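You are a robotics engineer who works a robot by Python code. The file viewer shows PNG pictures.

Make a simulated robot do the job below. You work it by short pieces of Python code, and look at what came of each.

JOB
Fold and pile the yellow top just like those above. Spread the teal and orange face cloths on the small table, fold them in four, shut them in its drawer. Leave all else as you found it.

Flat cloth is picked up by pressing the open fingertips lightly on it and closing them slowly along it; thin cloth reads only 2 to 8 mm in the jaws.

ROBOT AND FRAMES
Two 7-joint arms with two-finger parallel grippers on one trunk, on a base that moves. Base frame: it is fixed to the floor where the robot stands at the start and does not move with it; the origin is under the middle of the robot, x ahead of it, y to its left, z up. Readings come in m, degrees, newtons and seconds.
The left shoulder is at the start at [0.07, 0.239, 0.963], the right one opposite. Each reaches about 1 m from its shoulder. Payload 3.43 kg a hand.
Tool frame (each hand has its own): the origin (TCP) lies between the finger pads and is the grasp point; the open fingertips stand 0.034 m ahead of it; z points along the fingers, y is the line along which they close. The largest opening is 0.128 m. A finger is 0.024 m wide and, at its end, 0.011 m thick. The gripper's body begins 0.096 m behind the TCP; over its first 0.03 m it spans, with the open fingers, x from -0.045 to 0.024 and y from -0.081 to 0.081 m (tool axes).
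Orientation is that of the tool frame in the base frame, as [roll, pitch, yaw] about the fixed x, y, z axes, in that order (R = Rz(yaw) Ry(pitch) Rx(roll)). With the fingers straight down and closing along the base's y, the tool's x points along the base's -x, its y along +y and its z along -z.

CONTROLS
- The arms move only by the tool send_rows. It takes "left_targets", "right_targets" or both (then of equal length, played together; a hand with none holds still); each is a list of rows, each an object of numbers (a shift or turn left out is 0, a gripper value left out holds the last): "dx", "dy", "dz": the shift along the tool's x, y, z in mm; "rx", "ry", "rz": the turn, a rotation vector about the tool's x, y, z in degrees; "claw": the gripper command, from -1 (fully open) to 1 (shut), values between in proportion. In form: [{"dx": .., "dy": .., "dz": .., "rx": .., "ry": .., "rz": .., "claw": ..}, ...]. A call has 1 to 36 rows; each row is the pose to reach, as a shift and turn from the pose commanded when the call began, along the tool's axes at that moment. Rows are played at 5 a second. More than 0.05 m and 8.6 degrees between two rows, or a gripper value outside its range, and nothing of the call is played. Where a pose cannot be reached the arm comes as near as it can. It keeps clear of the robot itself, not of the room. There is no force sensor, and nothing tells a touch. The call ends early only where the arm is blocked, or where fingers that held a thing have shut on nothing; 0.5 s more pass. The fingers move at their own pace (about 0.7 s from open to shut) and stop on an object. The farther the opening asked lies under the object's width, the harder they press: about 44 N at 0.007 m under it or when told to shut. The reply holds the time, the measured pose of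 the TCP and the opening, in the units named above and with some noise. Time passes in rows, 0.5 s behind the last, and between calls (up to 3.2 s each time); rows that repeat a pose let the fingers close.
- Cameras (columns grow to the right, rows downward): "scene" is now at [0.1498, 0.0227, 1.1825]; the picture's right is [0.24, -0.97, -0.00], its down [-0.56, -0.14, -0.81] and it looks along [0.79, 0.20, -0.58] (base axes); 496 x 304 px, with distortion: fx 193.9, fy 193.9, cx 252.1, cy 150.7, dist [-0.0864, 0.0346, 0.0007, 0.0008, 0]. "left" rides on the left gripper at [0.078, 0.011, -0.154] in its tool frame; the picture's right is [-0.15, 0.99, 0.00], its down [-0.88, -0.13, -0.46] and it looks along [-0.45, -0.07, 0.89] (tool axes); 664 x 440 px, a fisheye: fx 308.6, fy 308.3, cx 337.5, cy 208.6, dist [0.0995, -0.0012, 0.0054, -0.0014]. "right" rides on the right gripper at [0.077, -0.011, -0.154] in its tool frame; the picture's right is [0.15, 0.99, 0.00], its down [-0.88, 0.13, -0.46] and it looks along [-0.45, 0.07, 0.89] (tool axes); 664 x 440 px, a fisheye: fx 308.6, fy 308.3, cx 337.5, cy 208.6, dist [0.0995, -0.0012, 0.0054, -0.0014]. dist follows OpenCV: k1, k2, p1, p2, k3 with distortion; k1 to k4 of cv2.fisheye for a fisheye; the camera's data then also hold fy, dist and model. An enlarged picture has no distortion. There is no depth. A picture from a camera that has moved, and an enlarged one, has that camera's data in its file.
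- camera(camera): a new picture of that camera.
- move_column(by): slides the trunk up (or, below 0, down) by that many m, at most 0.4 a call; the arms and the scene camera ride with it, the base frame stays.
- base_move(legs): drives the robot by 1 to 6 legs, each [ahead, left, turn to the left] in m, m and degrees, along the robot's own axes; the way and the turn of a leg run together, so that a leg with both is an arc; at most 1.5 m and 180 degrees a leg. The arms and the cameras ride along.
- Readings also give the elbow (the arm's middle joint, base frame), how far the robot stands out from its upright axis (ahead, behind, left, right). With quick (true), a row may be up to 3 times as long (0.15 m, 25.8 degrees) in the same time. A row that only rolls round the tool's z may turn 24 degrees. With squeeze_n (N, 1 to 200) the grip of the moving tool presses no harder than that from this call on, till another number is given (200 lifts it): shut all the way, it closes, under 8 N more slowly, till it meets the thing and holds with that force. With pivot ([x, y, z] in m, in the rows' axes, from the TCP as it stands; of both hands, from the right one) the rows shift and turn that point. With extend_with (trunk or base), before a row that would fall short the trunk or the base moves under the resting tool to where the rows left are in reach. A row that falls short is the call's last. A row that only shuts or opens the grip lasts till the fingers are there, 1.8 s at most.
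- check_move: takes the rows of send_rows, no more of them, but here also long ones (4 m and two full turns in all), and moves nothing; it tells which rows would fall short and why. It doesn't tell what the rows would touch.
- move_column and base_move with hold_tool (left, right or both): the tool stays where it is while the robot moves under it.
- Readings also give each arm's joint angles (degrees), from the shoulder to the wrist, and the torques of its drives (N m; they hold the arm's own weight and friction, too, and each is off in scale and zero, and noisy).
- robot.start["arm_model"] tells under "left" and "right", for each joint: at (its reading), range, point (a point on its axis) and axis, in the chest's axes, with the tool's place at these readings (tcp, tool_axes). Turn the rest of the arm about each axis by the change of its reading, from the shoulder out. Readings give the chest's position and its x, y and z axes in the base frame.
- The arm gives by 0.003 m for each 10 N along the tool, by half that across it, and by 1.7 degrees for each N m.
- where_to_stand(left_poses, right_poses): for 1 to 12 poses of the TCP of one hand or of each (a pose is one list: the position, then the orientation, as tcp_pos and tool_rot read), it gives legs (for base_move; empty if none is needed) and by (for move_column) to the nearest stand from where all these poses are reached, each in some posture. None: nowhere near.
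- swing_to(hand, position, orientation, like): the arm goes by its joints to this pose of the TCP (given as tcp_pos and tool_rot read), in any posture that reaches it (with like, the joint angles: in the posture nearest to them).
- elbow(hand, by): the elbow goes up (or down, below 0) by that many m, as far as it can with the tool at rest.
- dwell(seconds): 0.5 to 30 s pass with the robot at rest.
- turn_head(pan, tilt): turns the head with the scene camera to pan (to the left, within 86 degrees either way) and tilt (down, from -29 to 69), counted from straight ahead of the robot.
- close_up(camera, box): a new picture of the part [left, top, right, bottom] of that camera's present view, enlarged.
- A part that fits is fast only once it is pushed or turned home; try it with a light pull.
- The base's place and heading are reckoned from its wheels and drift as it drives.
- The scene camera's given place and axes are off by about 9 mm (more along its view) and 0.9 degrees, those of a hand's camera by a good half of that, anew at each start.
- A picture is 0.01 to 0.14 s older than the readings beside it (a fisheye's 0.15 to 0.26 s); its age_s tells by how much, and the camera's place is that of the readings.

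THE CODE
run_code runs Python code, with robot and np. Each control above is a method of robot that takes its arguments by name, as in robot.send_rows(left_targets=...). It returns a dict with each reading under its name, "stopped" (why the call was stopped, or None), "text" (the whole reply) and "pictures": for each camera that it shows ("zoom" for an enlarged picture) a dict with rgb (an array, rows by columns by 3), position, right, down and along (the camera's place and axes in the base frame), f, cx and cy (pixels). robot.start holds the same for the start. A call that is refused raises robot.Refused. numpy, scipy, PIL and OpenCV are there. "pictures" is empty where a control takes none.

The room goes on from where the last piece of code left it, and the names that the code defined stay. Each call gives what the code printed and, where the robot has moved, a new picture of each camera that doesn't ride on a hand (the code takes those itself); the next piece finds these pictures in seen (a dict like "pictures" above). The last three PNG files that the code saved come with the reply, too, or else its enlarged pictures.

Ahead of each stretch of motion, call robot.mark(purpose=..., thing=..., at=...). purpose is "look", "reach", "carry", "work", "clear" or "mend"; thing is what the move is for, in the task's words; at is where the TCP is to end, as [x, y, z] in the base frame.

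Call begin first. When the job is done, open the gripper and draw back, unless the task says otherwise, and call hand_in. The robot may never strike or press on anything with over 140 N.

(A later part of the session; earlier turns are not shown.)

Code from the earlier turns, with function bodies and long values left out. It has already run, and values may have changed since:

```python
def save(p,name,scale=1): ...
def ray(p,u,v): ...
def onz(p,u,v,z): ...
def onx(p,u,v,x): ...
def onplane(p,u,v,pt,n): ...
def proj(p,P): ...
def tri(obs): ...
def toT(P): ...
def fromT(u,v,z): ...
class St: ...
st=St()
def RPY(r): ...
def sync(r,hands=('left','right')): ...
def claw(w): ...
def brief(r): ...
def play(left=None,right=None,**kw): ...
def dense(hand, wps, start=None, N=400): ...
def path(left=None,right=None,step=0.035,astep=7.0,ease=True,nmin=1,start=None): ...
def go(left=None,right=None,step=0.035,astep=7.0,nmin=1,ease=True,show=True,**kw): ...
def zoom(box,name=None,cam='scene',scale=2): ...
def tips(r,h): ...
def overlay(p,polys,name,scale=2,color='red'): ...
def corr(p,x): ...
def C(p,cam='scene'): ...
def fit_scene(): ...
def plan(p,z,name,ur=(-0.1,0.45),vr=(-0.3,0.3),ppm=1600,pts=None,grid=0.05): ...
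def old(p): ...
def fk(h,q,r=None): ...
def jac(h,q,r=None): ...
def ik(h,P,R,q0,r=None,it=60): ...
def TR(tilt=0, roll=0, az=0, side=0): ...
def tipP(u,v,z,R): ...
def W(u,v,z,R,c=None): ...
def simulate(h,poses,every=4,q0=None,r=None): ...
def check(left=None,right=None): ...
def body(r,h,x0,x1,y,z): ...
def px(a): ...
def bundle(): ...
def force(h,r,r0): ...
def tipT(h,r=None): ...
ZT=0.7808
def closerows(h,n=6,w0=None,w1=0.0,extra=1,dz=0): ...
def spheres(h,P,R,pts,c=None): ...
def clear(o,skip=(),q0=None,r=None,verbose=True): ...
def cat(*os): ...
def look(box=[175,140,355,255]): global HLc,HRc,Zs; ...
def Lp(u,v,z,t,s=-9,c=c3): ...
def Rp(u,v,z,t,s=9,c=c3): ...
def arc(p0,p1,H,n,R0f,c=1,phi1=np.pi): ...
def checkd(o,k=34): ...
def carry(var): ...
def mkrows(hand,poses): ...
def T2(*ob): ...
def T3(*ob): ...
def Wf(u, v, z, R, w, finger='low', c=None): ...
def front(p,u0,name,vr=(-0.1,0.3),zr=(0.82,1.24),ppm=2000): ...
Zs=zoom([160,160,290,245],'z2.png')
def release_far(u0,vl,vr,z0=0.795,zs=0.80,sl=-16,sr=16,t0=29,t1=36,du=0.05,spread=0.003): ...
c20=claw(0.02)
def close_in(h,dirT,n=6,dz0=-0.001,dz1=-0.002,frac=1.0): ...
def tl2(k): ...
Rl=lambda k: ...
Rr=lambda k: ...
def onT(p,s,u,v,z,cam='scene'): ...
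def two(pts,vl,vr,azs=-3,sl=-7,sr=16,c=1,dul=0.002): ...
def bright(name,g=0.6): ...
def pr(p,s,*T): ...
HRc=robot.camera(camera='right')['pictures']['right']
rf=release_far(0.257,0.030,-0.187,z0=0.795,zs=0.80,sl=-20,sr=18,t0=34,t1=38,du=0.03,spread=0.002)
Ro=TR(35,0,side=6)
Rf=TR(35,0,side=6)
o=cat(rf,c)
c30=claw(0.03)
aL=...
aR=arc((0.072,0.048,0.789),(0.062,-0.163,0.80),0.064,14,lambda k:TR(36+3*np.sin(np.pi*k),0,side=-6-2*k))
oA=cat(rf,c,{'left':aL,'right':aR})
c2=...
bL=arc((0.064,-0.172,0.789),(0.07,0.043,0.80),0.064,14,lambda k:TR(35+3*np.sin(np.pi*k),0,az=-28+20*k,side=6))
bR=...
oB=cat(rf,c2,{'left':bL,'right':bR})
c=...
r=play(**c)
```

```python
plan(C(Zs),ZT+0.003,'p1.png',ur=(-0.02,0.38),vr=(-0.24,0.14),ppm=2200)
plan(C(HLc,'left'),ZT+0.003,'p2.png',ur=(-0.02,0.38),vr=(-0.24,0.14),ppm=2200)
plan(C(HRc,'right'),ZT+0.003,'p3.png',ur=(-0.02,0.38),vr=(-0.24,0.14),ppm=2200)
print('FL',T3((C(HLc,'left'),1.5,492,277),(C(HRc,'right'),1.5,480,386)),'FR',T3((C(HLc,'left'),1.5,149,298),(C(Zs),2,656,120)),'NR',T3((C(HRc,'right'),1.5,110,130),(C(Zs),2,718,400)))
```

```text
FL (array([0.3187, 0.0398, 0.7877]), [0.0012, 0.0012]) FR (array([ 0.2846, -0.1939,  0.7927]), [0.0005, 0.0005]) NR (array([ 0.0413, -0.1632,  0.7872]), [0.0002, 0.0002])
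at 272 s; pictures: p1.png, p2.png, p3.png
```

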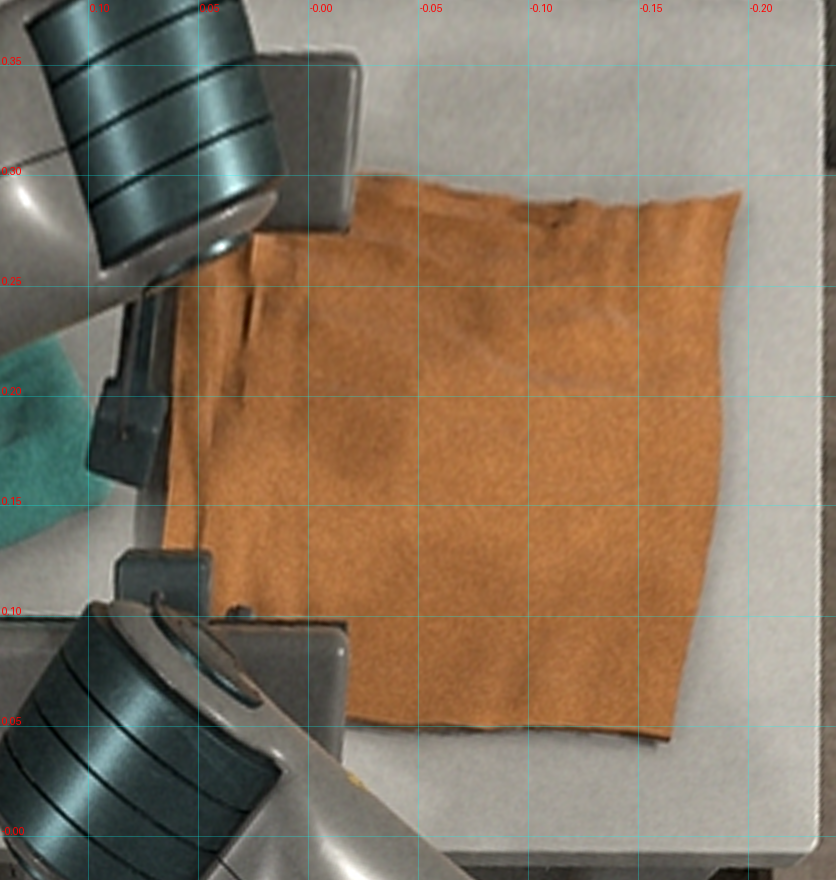

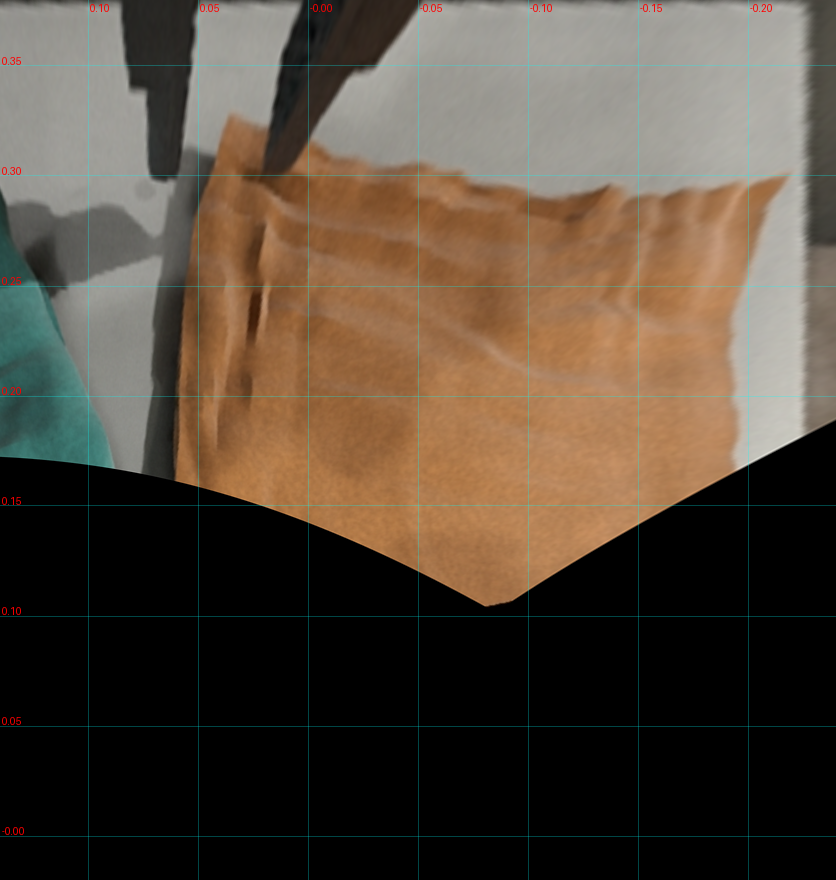

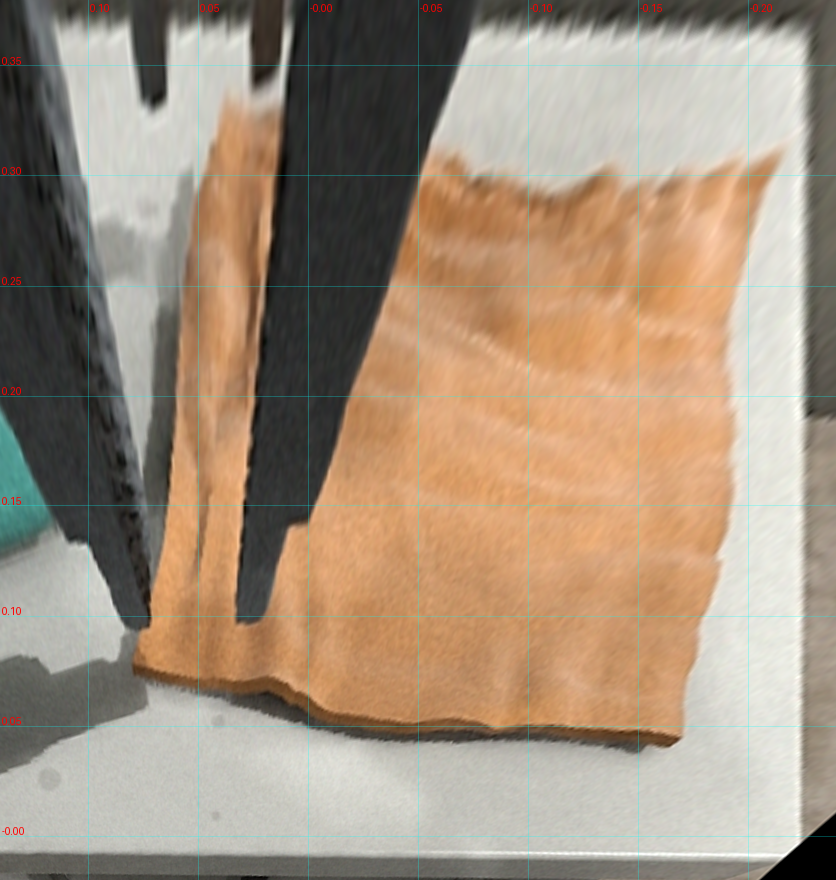

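```python
RLg=TR(40,0,az=-9,side=-6); RRg=TR(40,0,az=-9,side=-6)
o=path([W(0.289,0.043,0.802,RLg,c30),W(0.292,0.041,0.7886,RLg,c30)],[W(0.093,0.064,0.802,RRg,c30),W(0.097,0.0645,0.7886,RRg,c30)],step=0.014)
clear(o); checkd(o)
r0=st.last
robot.mark(purpose='reach',thing='orange face cloth, left edge',at=[float(x) for x in o['right'][-1][0]])
r=play(**o); brief(r)
for h in o: print(h,tipT(h),force(h,r,r0))
zl=zoom([260,105,430,275],'p1.png',cam='left',scale=1.2); bright('p1.png',0.7)
zr=zoom([255,90,425,260],'p2.png',cam='right',scale=1.2)
```

```text
left joint margins [117.  32.  71.  66. 144.  48. 106.] end [ 51.   9. -76.  73.  20. -57.  60.]
right joint margins [ 84.  29.  92.  31. 143.  14. 111.] end [ 18.   6. -55. 105. -21. -97.  61.]
{('left', 'shelf'): (0.035, 'wrist', 0), ('arms',): (0.027, 'cam', 'finger', 4)}
every row is in reach
t 273.6 stopped None
 left T[0.2708 0.0478 0.816 ] rot[-174.    40.2  176.3] w 0.0297 elbowT [-0.0632  0.3742  1.046 ] q[ 50.3   9.2 -75.2  73.9  19.  -57.1  60. ]
 right T[0.0757 0.0712 0.8154] rot[-173.5   40.2  176.8] w 0.0305 elbowT [-0.2465 -0.1568  0.91  ] q[ 17.6   5.4 -54.6 104.9 -21.7 -97.8  60.7]
left [0.2918 0.0408 0.7902] [-3.0085  1.8614  3.5023]
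right [0.0967 0.0641 0.7896] [-1.3423 -1.3844  3.8515]
at 274 s; pictures: scene, p1.png, p2.png
```

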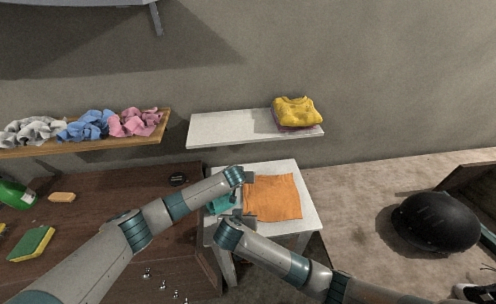

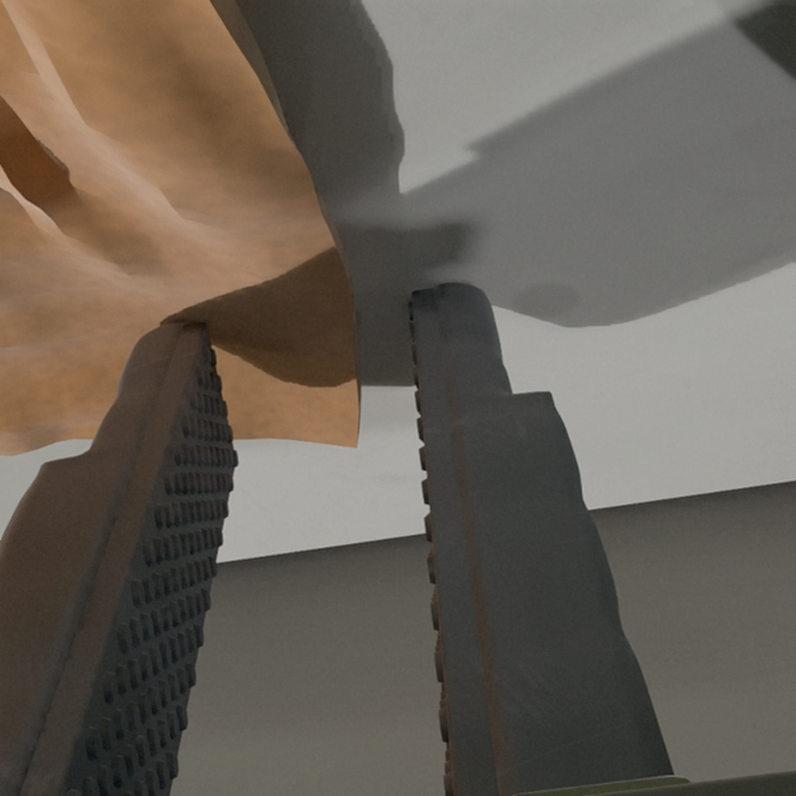

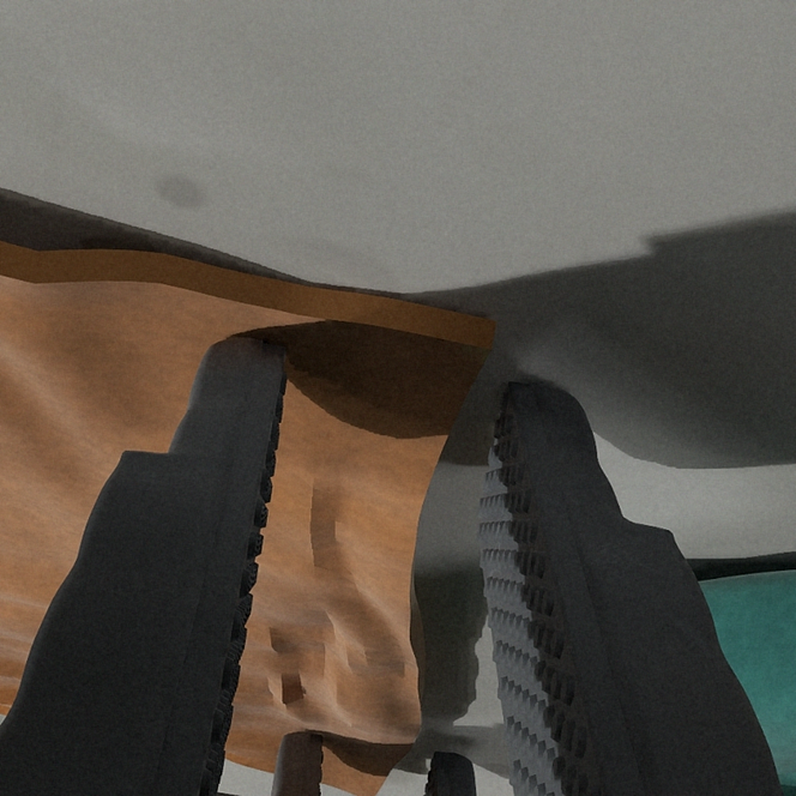

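```python
dd=(-0.156,-0.988)
r=play(left=close_in('left',dd,n=5,dz0=-0.0003,dz1=-0.001,frac=0.7),right=close_in('right',dd,n=5,dz0=-0.0005,dz1=-0.0013,frac=0.7)); brief(r)
for h in o: print(h,tipT(h),force(h,r,r0))
look([185,152,345,252])
plan(C(Zs),ZT+0.003,'z3.png',ur=(-0.02,0.38),vr=(-0.24,0.14),ppm=2200);
```

```text
t 274.9 stopped None
 left T[0.2689 0.0378 0.8168] rot[-173.7   40.   176.5] w 0.0031 elbowT [-0.063   0.3661  1.045 ] q[ 50.2   8.1 -75.1  73.   18.9 -57.4  60.1]
 right T[0.0757 0.0631 0.8163] rot[-174.3   40.4  176.5] w 0.0048 elbowT [-0.2493 -0.1656  0.909 ] q[ 17.2   6.6 -54.  106.1 -21.1 -97.1  60.5]
left [0.2898 0.0307 0.7909] [-3.0418  2.1358  6.3989]
right [0.0968 0.0563 0.7905] [2.3511 1.8088 7.6558]
at 275 s; pictures: scene, z1.png, z2.png, z3.png
```

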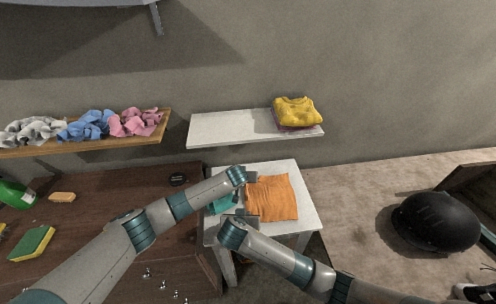

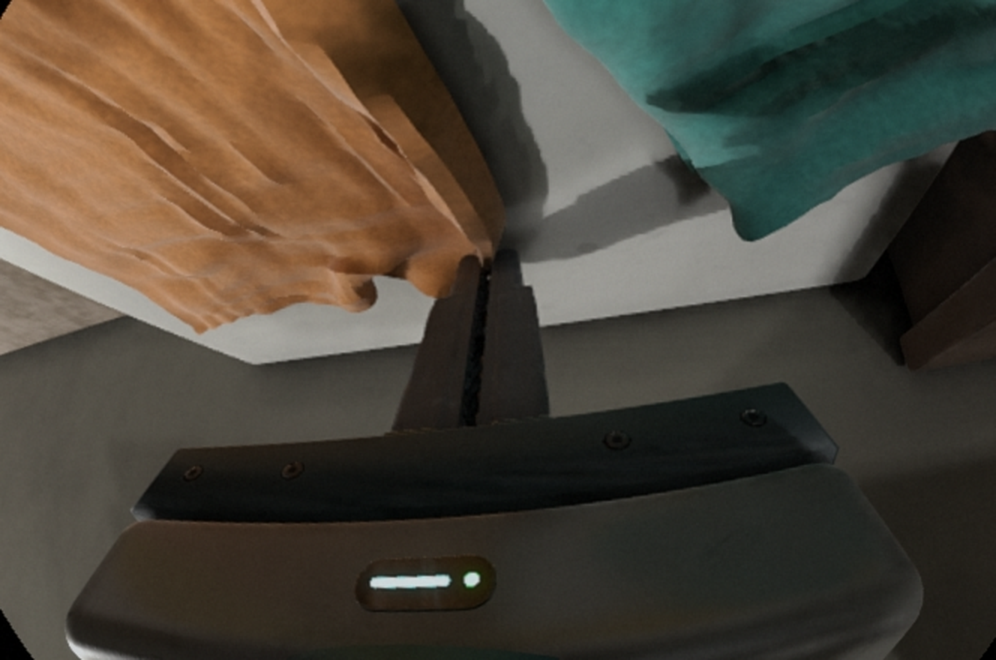

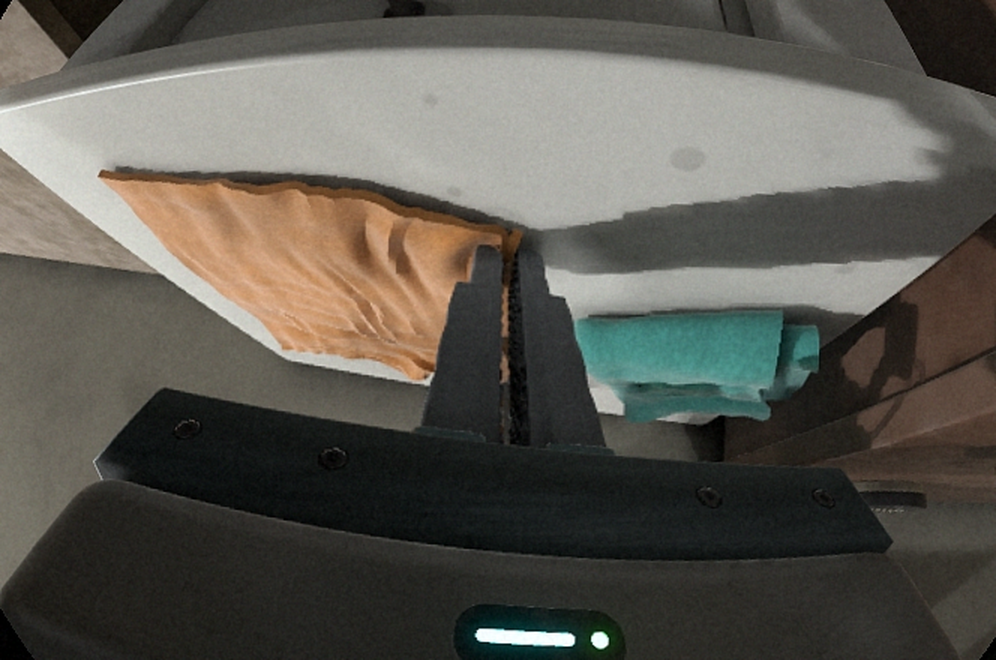

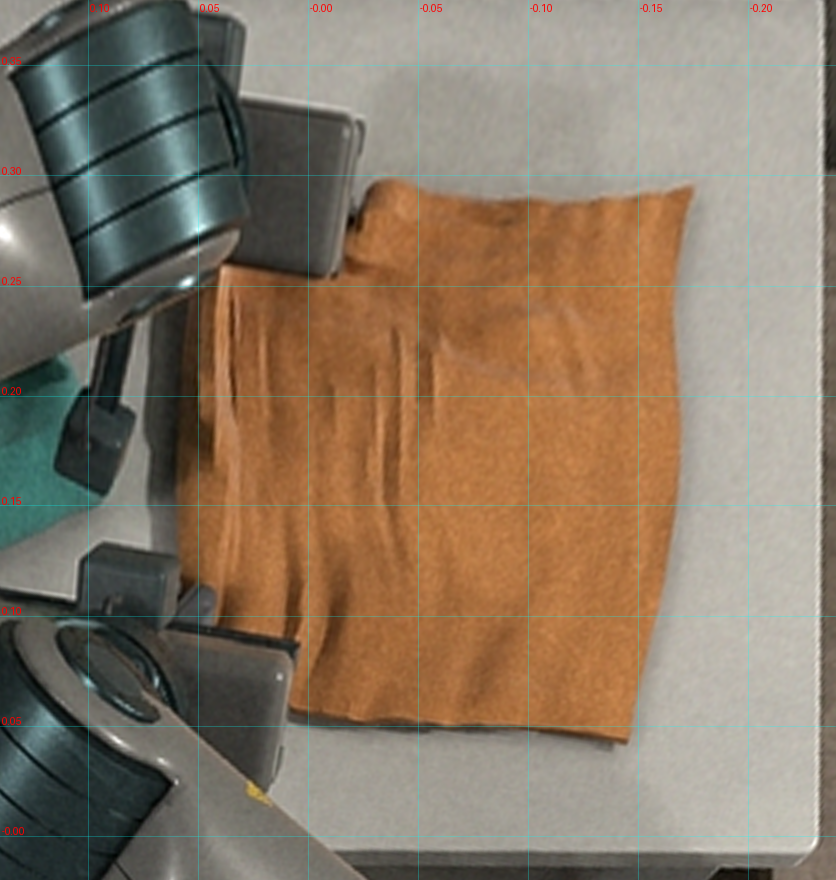

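```python
zl=zoom([230,110,390,250],'p1.png',cam='left',scale=1.2); bright('p1.png',0.7)
zr=zoom([280,120,390,230],'p2.png',cam='right',scale=1.2); bright('p2.png',0.7)
print('FR',T3((C(HLc,'left'),1.5,200,335),(C(Zs),2,*(proj(C(Zs),np.array([fromT(0.294,-0.175,ZT+0.003)]))[0]*2))))
Zs2=zoom([235,165,310,230],'p3.png',scale=1.6)
```

```text
FR (array([ 0.2859, -0.1706,  0.7951]), [0.0006, 0.0006])
at 275 s; pictures: p1.png, p2.png, p3.png
```

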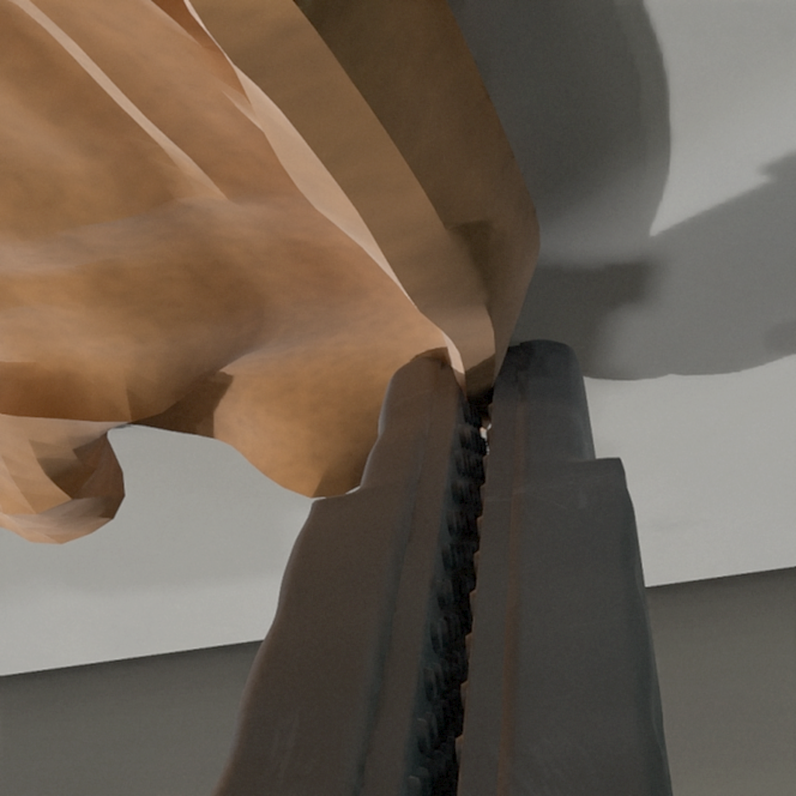

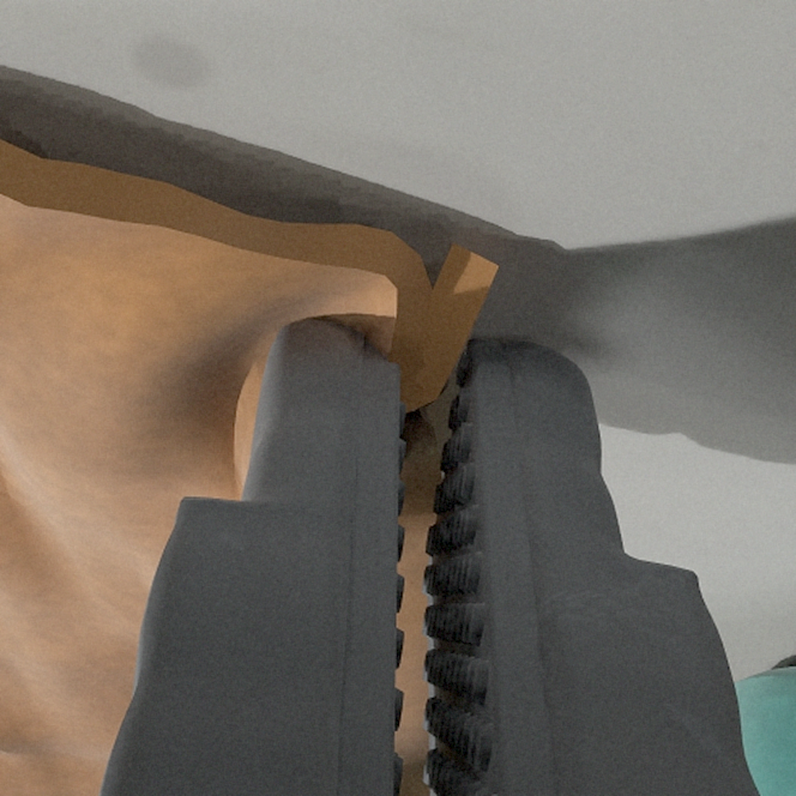

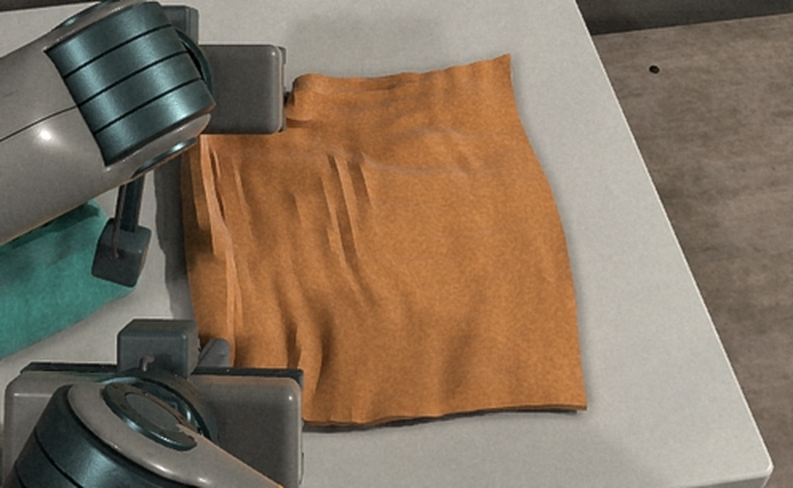

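```python
n=13
aL=arc((0.290,0.031,0.790),(0.260,-0.142,0.801),0.066,n,lambda k:TR(40+3*np.sin(np.pi*k)-3*k,0,az=-9,side=-6-8*np.sin(np.pi*min(k,.5))))
aR=arc((0.0965,0.056,0.790),(0.066,-0.122,0.801),0.066,n,lambda k:TR(40+3*np.sin(np.pi*k)-2*k,0,az=-9,side=-6-2*k))
o={'left':aL,'right':aR}; clear(o); checkd(o)
```

```text
left joint margins [116.  13.  72.  53. 140.  55. 112.] end [ 52. -10. -75.  55.  24. -52.  58.]
right joint margins [ 76.  29.  94.  18. 144.   9. 112.] end [ 10.  26. -43. 122. -10. -96.  56.]
{('left', 'shelf'): (0.02, 'wrist', 4), ('arms',): (0.029, 'cam', 'finger', 0)}
every row is in reach
at 275 s; pictures: scene
```

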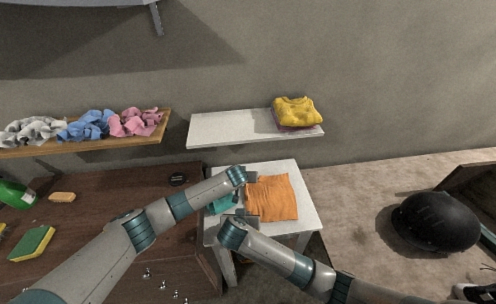

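```python
robot.mark(purpose='work',thing='orange face cloth, first fold',at=[float(x) for x in aR[-1][0]])
r=play(**o); brief(r)
look([185,152,345,252])
```

```text
t 279.0 stopped None
 left T[ 0.2411 -0.1321  0.8278] rot[-166.2   37.1  176.4] w 0.0031 elbowT [-0.0637  0.2326  1.062 ] q[ 51.8  -9.9 -75.   56.6  22.7 -53.   58.1]
 right T[ 0.0461 -0.1144  0.8278] rot[-172.2   37.9  176.3] w 0.0048 elbowT [-0.3006 -0.3134  0.929 ] q[ 10.1  26.2 -43.1 122.6  -9.9 -96.3  56.7]
at 279 s; pictures: scene, z3.png, z1.png, z2.png
```

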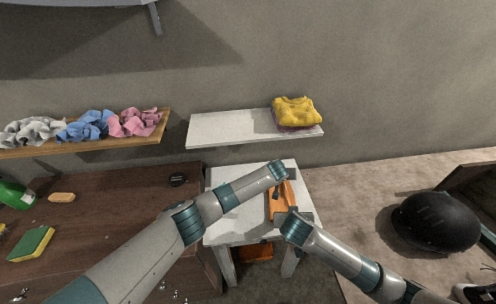

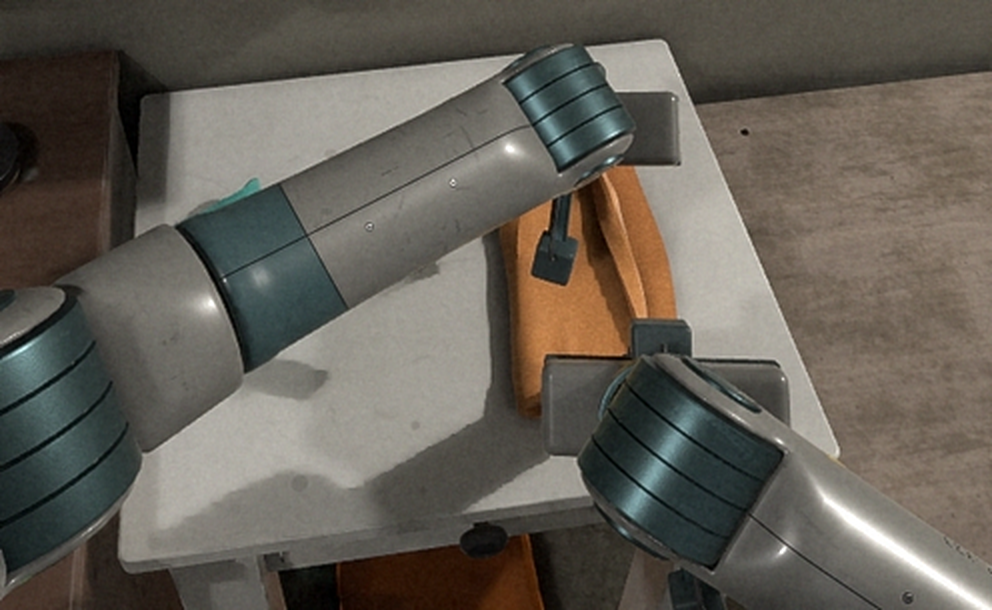

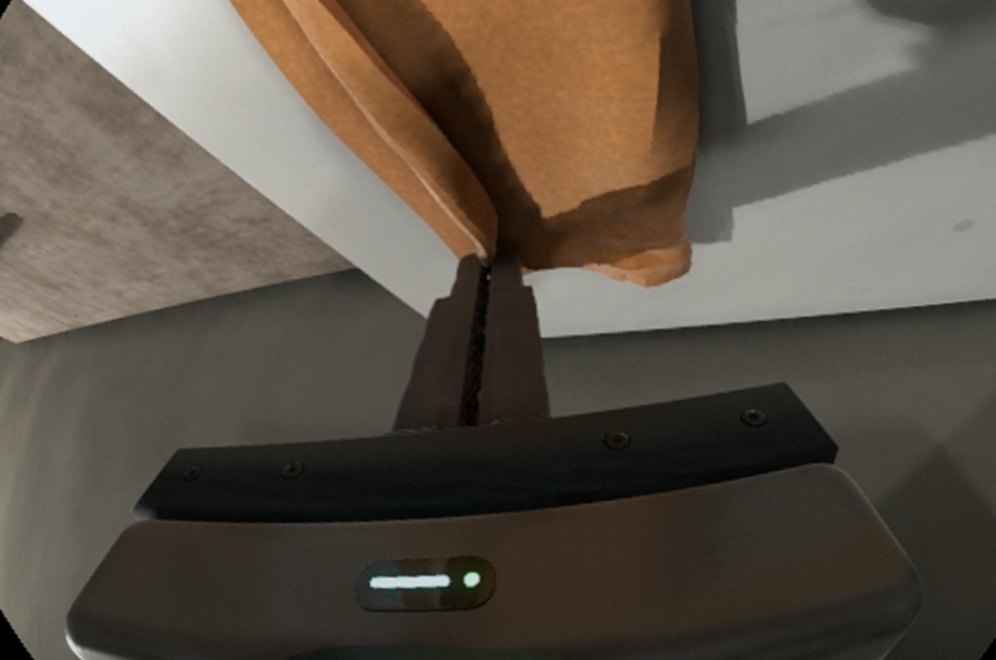

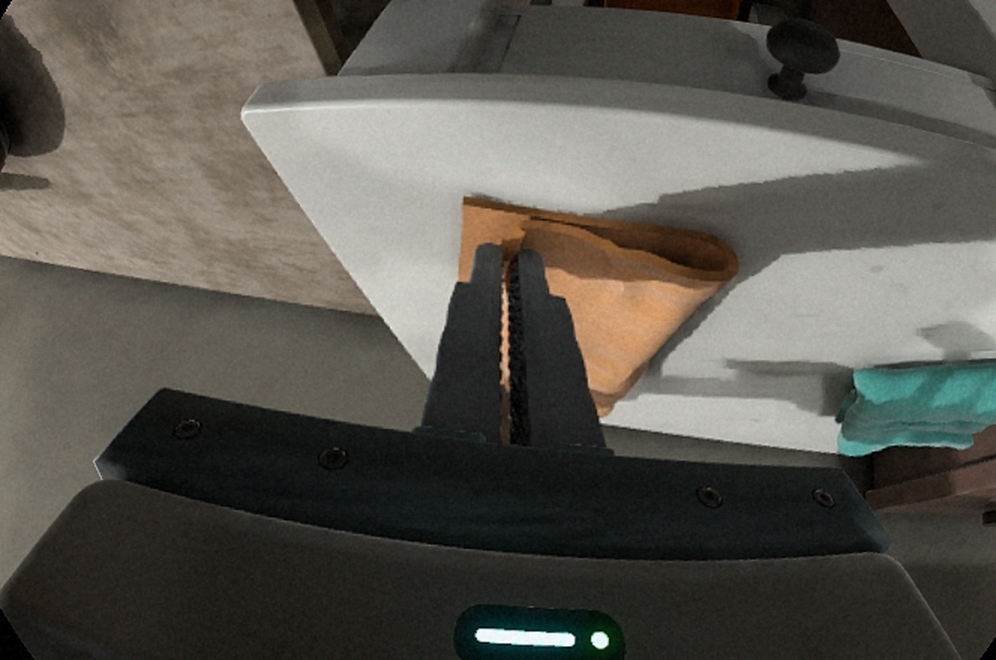

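```python
plan(C(Zs),ZT+0.003,'p1.png',ur=(-0.02,0.36),vr=(-0.24,0.02),ppm=2400)
zl=zoom([200,20,480,250],'p2.png',cam='left',scale=1.3)
zr=zoom([290,110,500,250],'p3.png',cam='right',scale=1.3)
print('NR lower',onT(HRc,1.5,464,202,0.785,'right'),'fold near',onT(HRc,1.5,738,265,0.789,'right'))
print('lower edge L cam',[onT(HLc,1.5,x,y,0.785,'left') for x,y in [(235,5),(300,95),(400,195),(455,250)]])
print('fold L cam',[onT(HLc,1.5,x,y,0.79,'left') for x,y in [(693,5),(697,150),(690,260)]])
```

```text
NR lower [ 0.0396 -0.1393  0.785 ] fold near [ 0.0564 -0.025   0.789 ]
lower edge L cam [array([ 0.1183, -0.16  ,  0.785 ]), array([ 0.154 , -0.1667,  0.785 ]), array([ 0.2127, -0.166 ,  0.785 ]), array([ 0.2577, -0.1653,  0.785 ])]
fold L cam [array([ 0.1651, -0.0449,  0.79  ]), array([ 0.2166, -0.05  ,  0.79  ]), array([ 0.2857, -0.0587,  0.79  ])]
at 279 s; pictures: p1.png, p2.png, p3.png
```

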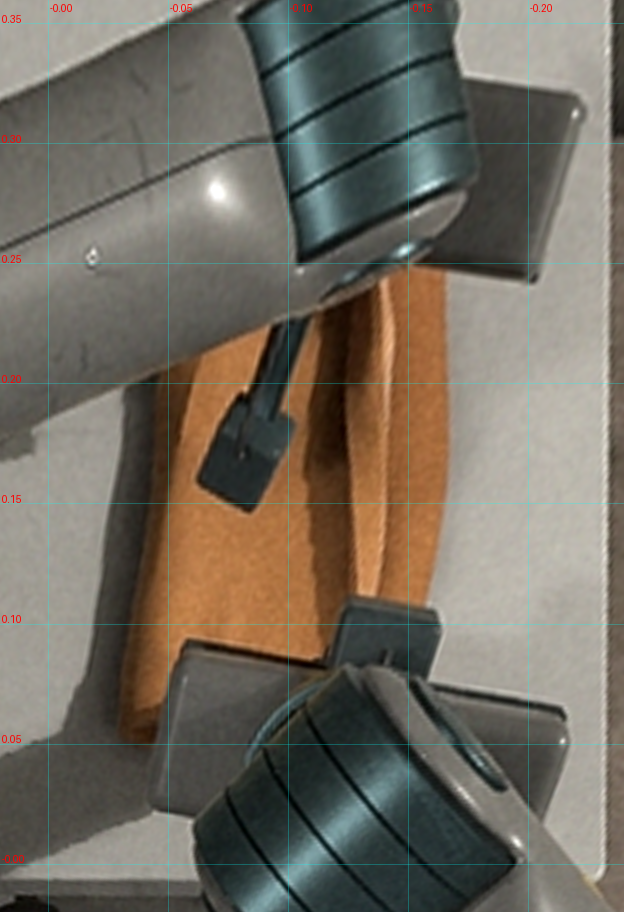

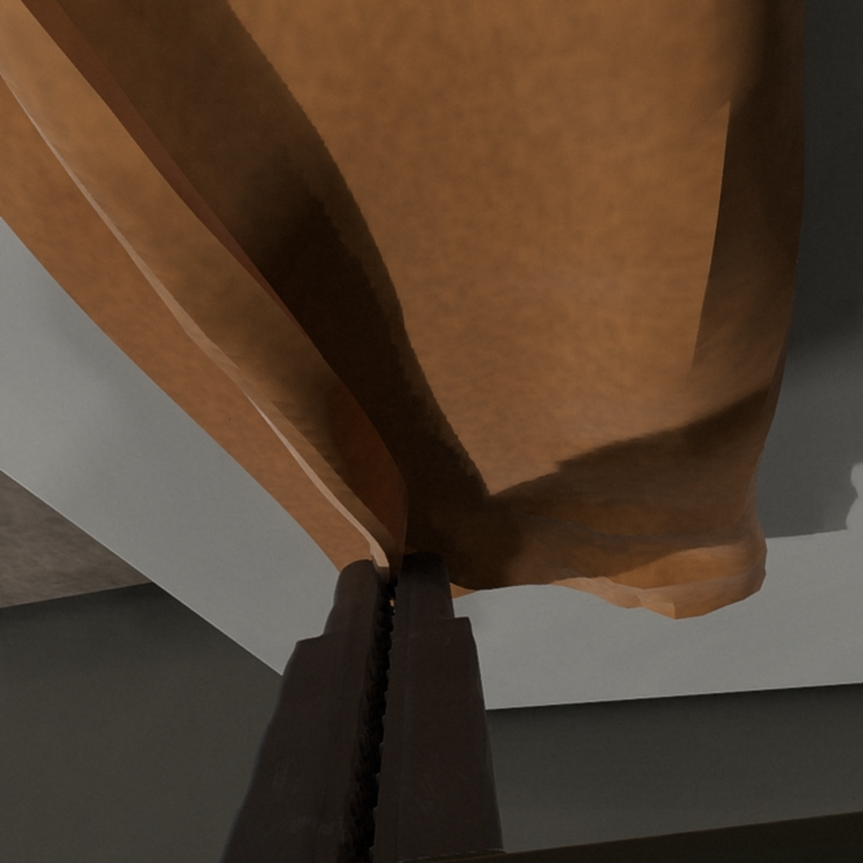

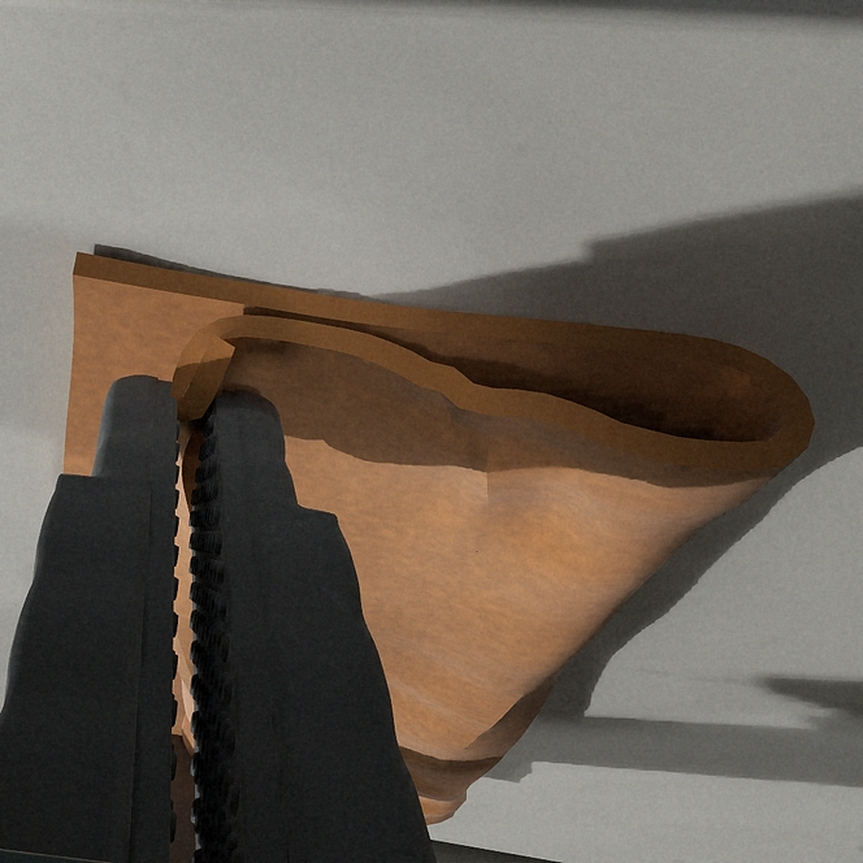

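```python
RLe=TR(37,0,az=-9,side=-14); RRe=TR(38,0,az=-9,side=-8)
c26=claw(0.026)
def sh(u,v,d): return (u-0.156*d,v-0.988*d)
a={'left':[W(*sh(0.260,-0.142,d),z,RLe,c26) for d,z in [(0.005,0.8015),(0.011,0.8025),(0.018,0.803),(0.025,0.803)]],
   'right':[W(*sh(0.066,-0.122,d),z,RRe,c26) for d,z in [(0.005,0.801),(0.011,0.8015),(0.018,0.802),(0.025,0.802)]]}
robot.mark(purpose='clear',thing='orange face cloth, first fold',at=[float(x) for x in a['right'][-1][0]])
r=play(**a); brief(r)
zl=zoom([200,20,480,250],'p2.png',cam='left',scale=1.3)
zr=zoom([270,110,480,250],'p3.png',cam='right',scale=1.3)
```

```text
t 280.7 stopped None
 left T[ 0.238  -0.1568  0.8294] rot[-166.3   37.   176.3] w 0.0260 elbowT [-0.0661  0.2067  1.071 ] q[ 52.7 -13.4 -76.2  52.3  23.  -52.   59. ]
 right T[ 0.0422 -0.1391  0.8288] rot[-172.3   37.8  176.3] w 0.0258 elbowT [-0.3088 -0.3367  0.938 ] q[  9.   29.6 -41.7 124.1  -7.7 -94.8  57.1]
at 281 s; pictures: scene, p2.png, p3.png
```

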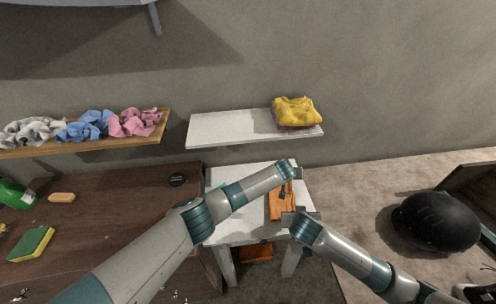

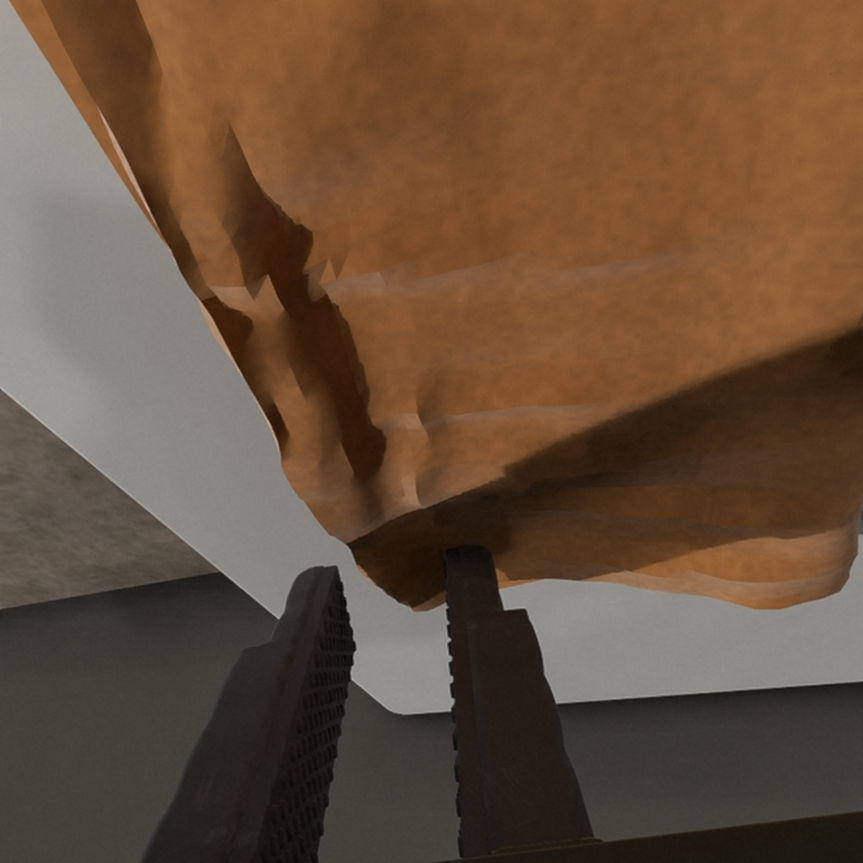

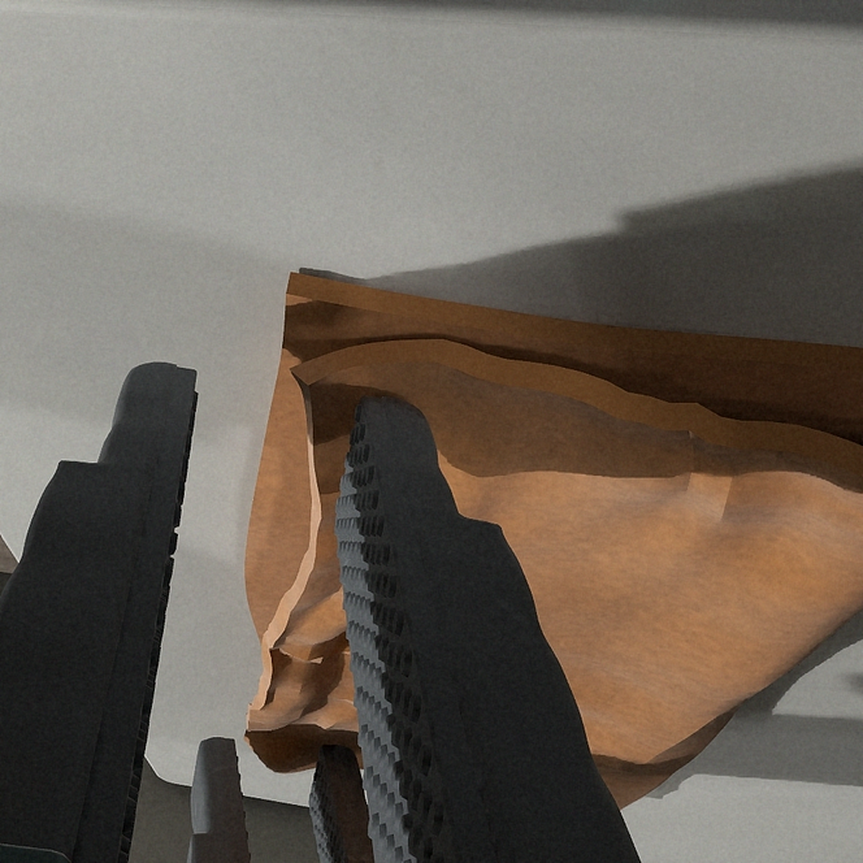

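```python
c35=claw(0.036)
RL2=TR(8,90,az=-8,side=-12); RR2=TR(8,-90,az=-8,side=11)
L=[W(0.254,-0.174,0.818,RLe,c26),W(0.235,-0.145,0.84,TR(36,12,az=-9,side=-15),c26),W(0.15,-0.055,0.85,TR(23,52,az=-8,side=-15),c35),W(0.064,-0.046,0.822,RL2,c35)]
R=[W(0.060,-0.155,0.818,RRe,c26),W(0.055,-0.16,0.84,TR(33,-15,az=-9,side=-3),c26),W(0.05,-0.145,0.845,TR(20,-55,az=-8,side=6),c35),W(0.054,-0.123,0.822,RR2,c35)]
o=path(L,R,step=0.03,astep=7.5); print(len(o['left'])); clear(o); checkd(o)
```

```text
16
left joint margins [102.   9.  50.  50. 103.  47. 113.] end [ 68.   5. -97.  92.  61. -68.  -8.]
right joint margins [ 75.  54.  93.  14. 112.  18. 116.] end [ 34.  46. -54. 117.  52. -83. -26.]
{('left', 'shelf'): (0.037, 'wrist', 1), ('arms',): (0.03, 'body', 'body', 15)}
every row is in reach
at 281 s; pictures: scene
```

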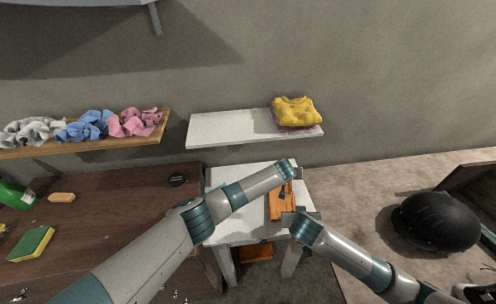

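```python
robot.mark(purpose='reach',thing='orange face cloth, near edge',at=[float(x) for x in o['right'][-1][0]])
r=play(**o); brief(r)
look([185,152,345,252])
```

```text
t 284.5 stopped None
 left T[ 0.0608 -0.0383  0.8548] rot[171.7  12.   85.9] w 0.0350 elbowT [-0.0024  0.3483  1.144 ] q[ 67.5   5.7 -97.2  92.5  60.2 -69.   -7.5]
 right T[ 0.0484 -0.129   0.8553] rot[-172.1   11.   -91.1] w 0.0347 elbowT [-0.2006 -0.4344  1.062 ] q[ 33.8  46.2 -53.2 117.3  51.9 -84.2 -26.1]
at 285 s; pictures: scene, z3.png, z1.png, z2.png
```

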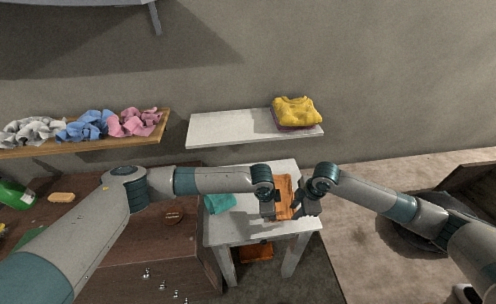

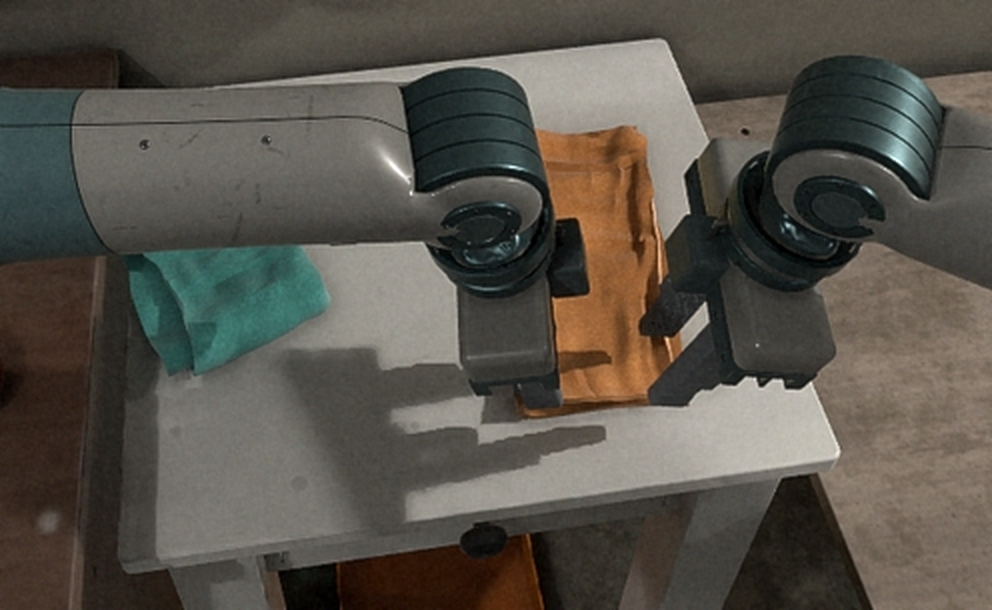

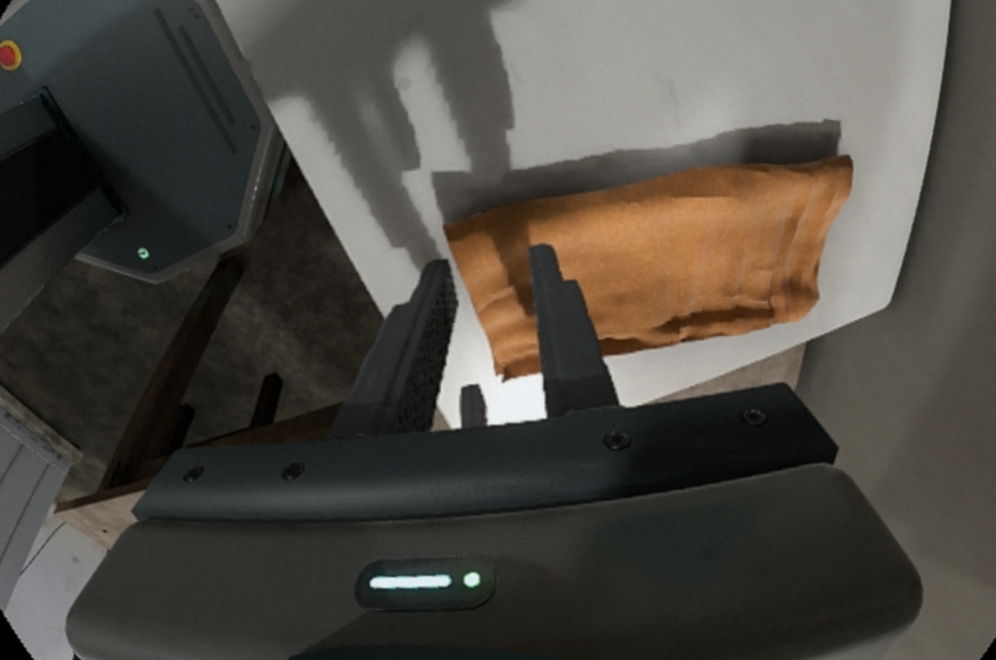

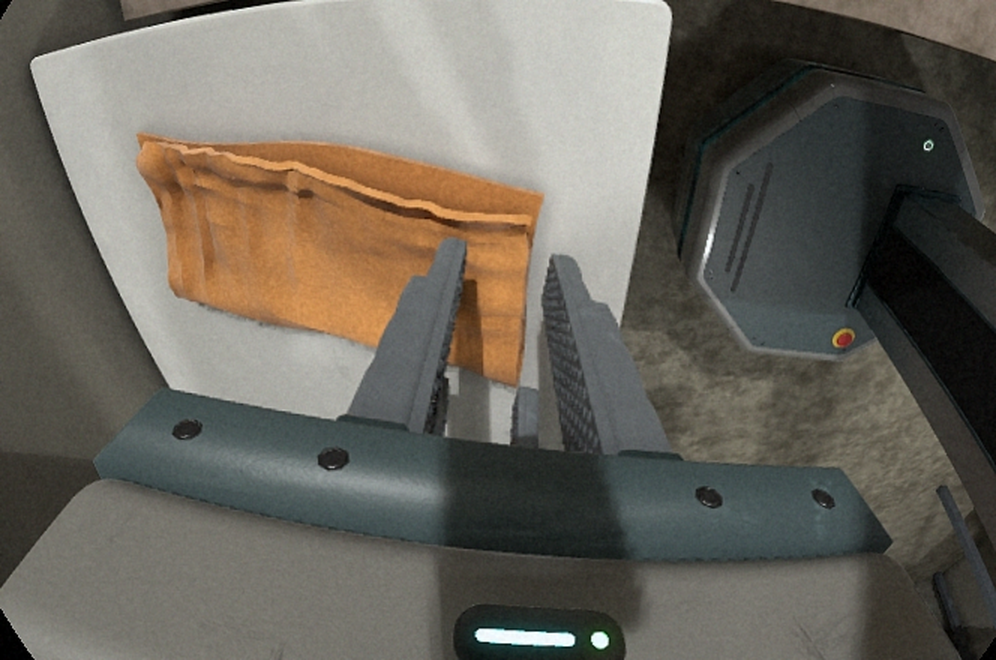

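```python
plan(C(HLc,'left'),ZT+0.008,'p1.png',ur=(0.0,0.33),vr=(-0.22,0.02),ppm=2600)
plan(C(HRc,'right'),ZT+0.008,'p2.png',ur=(0.0,0.33),vr=(-0.22,0.02),ppm=2600)
plan(C(Zs),ZT+0.008,'p3.png',ur=(0.0,0.33),vr=(-0.22,0.02),ppm=2600);
```

```text
at 285 s; pictures: p1.png, p2.png, p3.png
```

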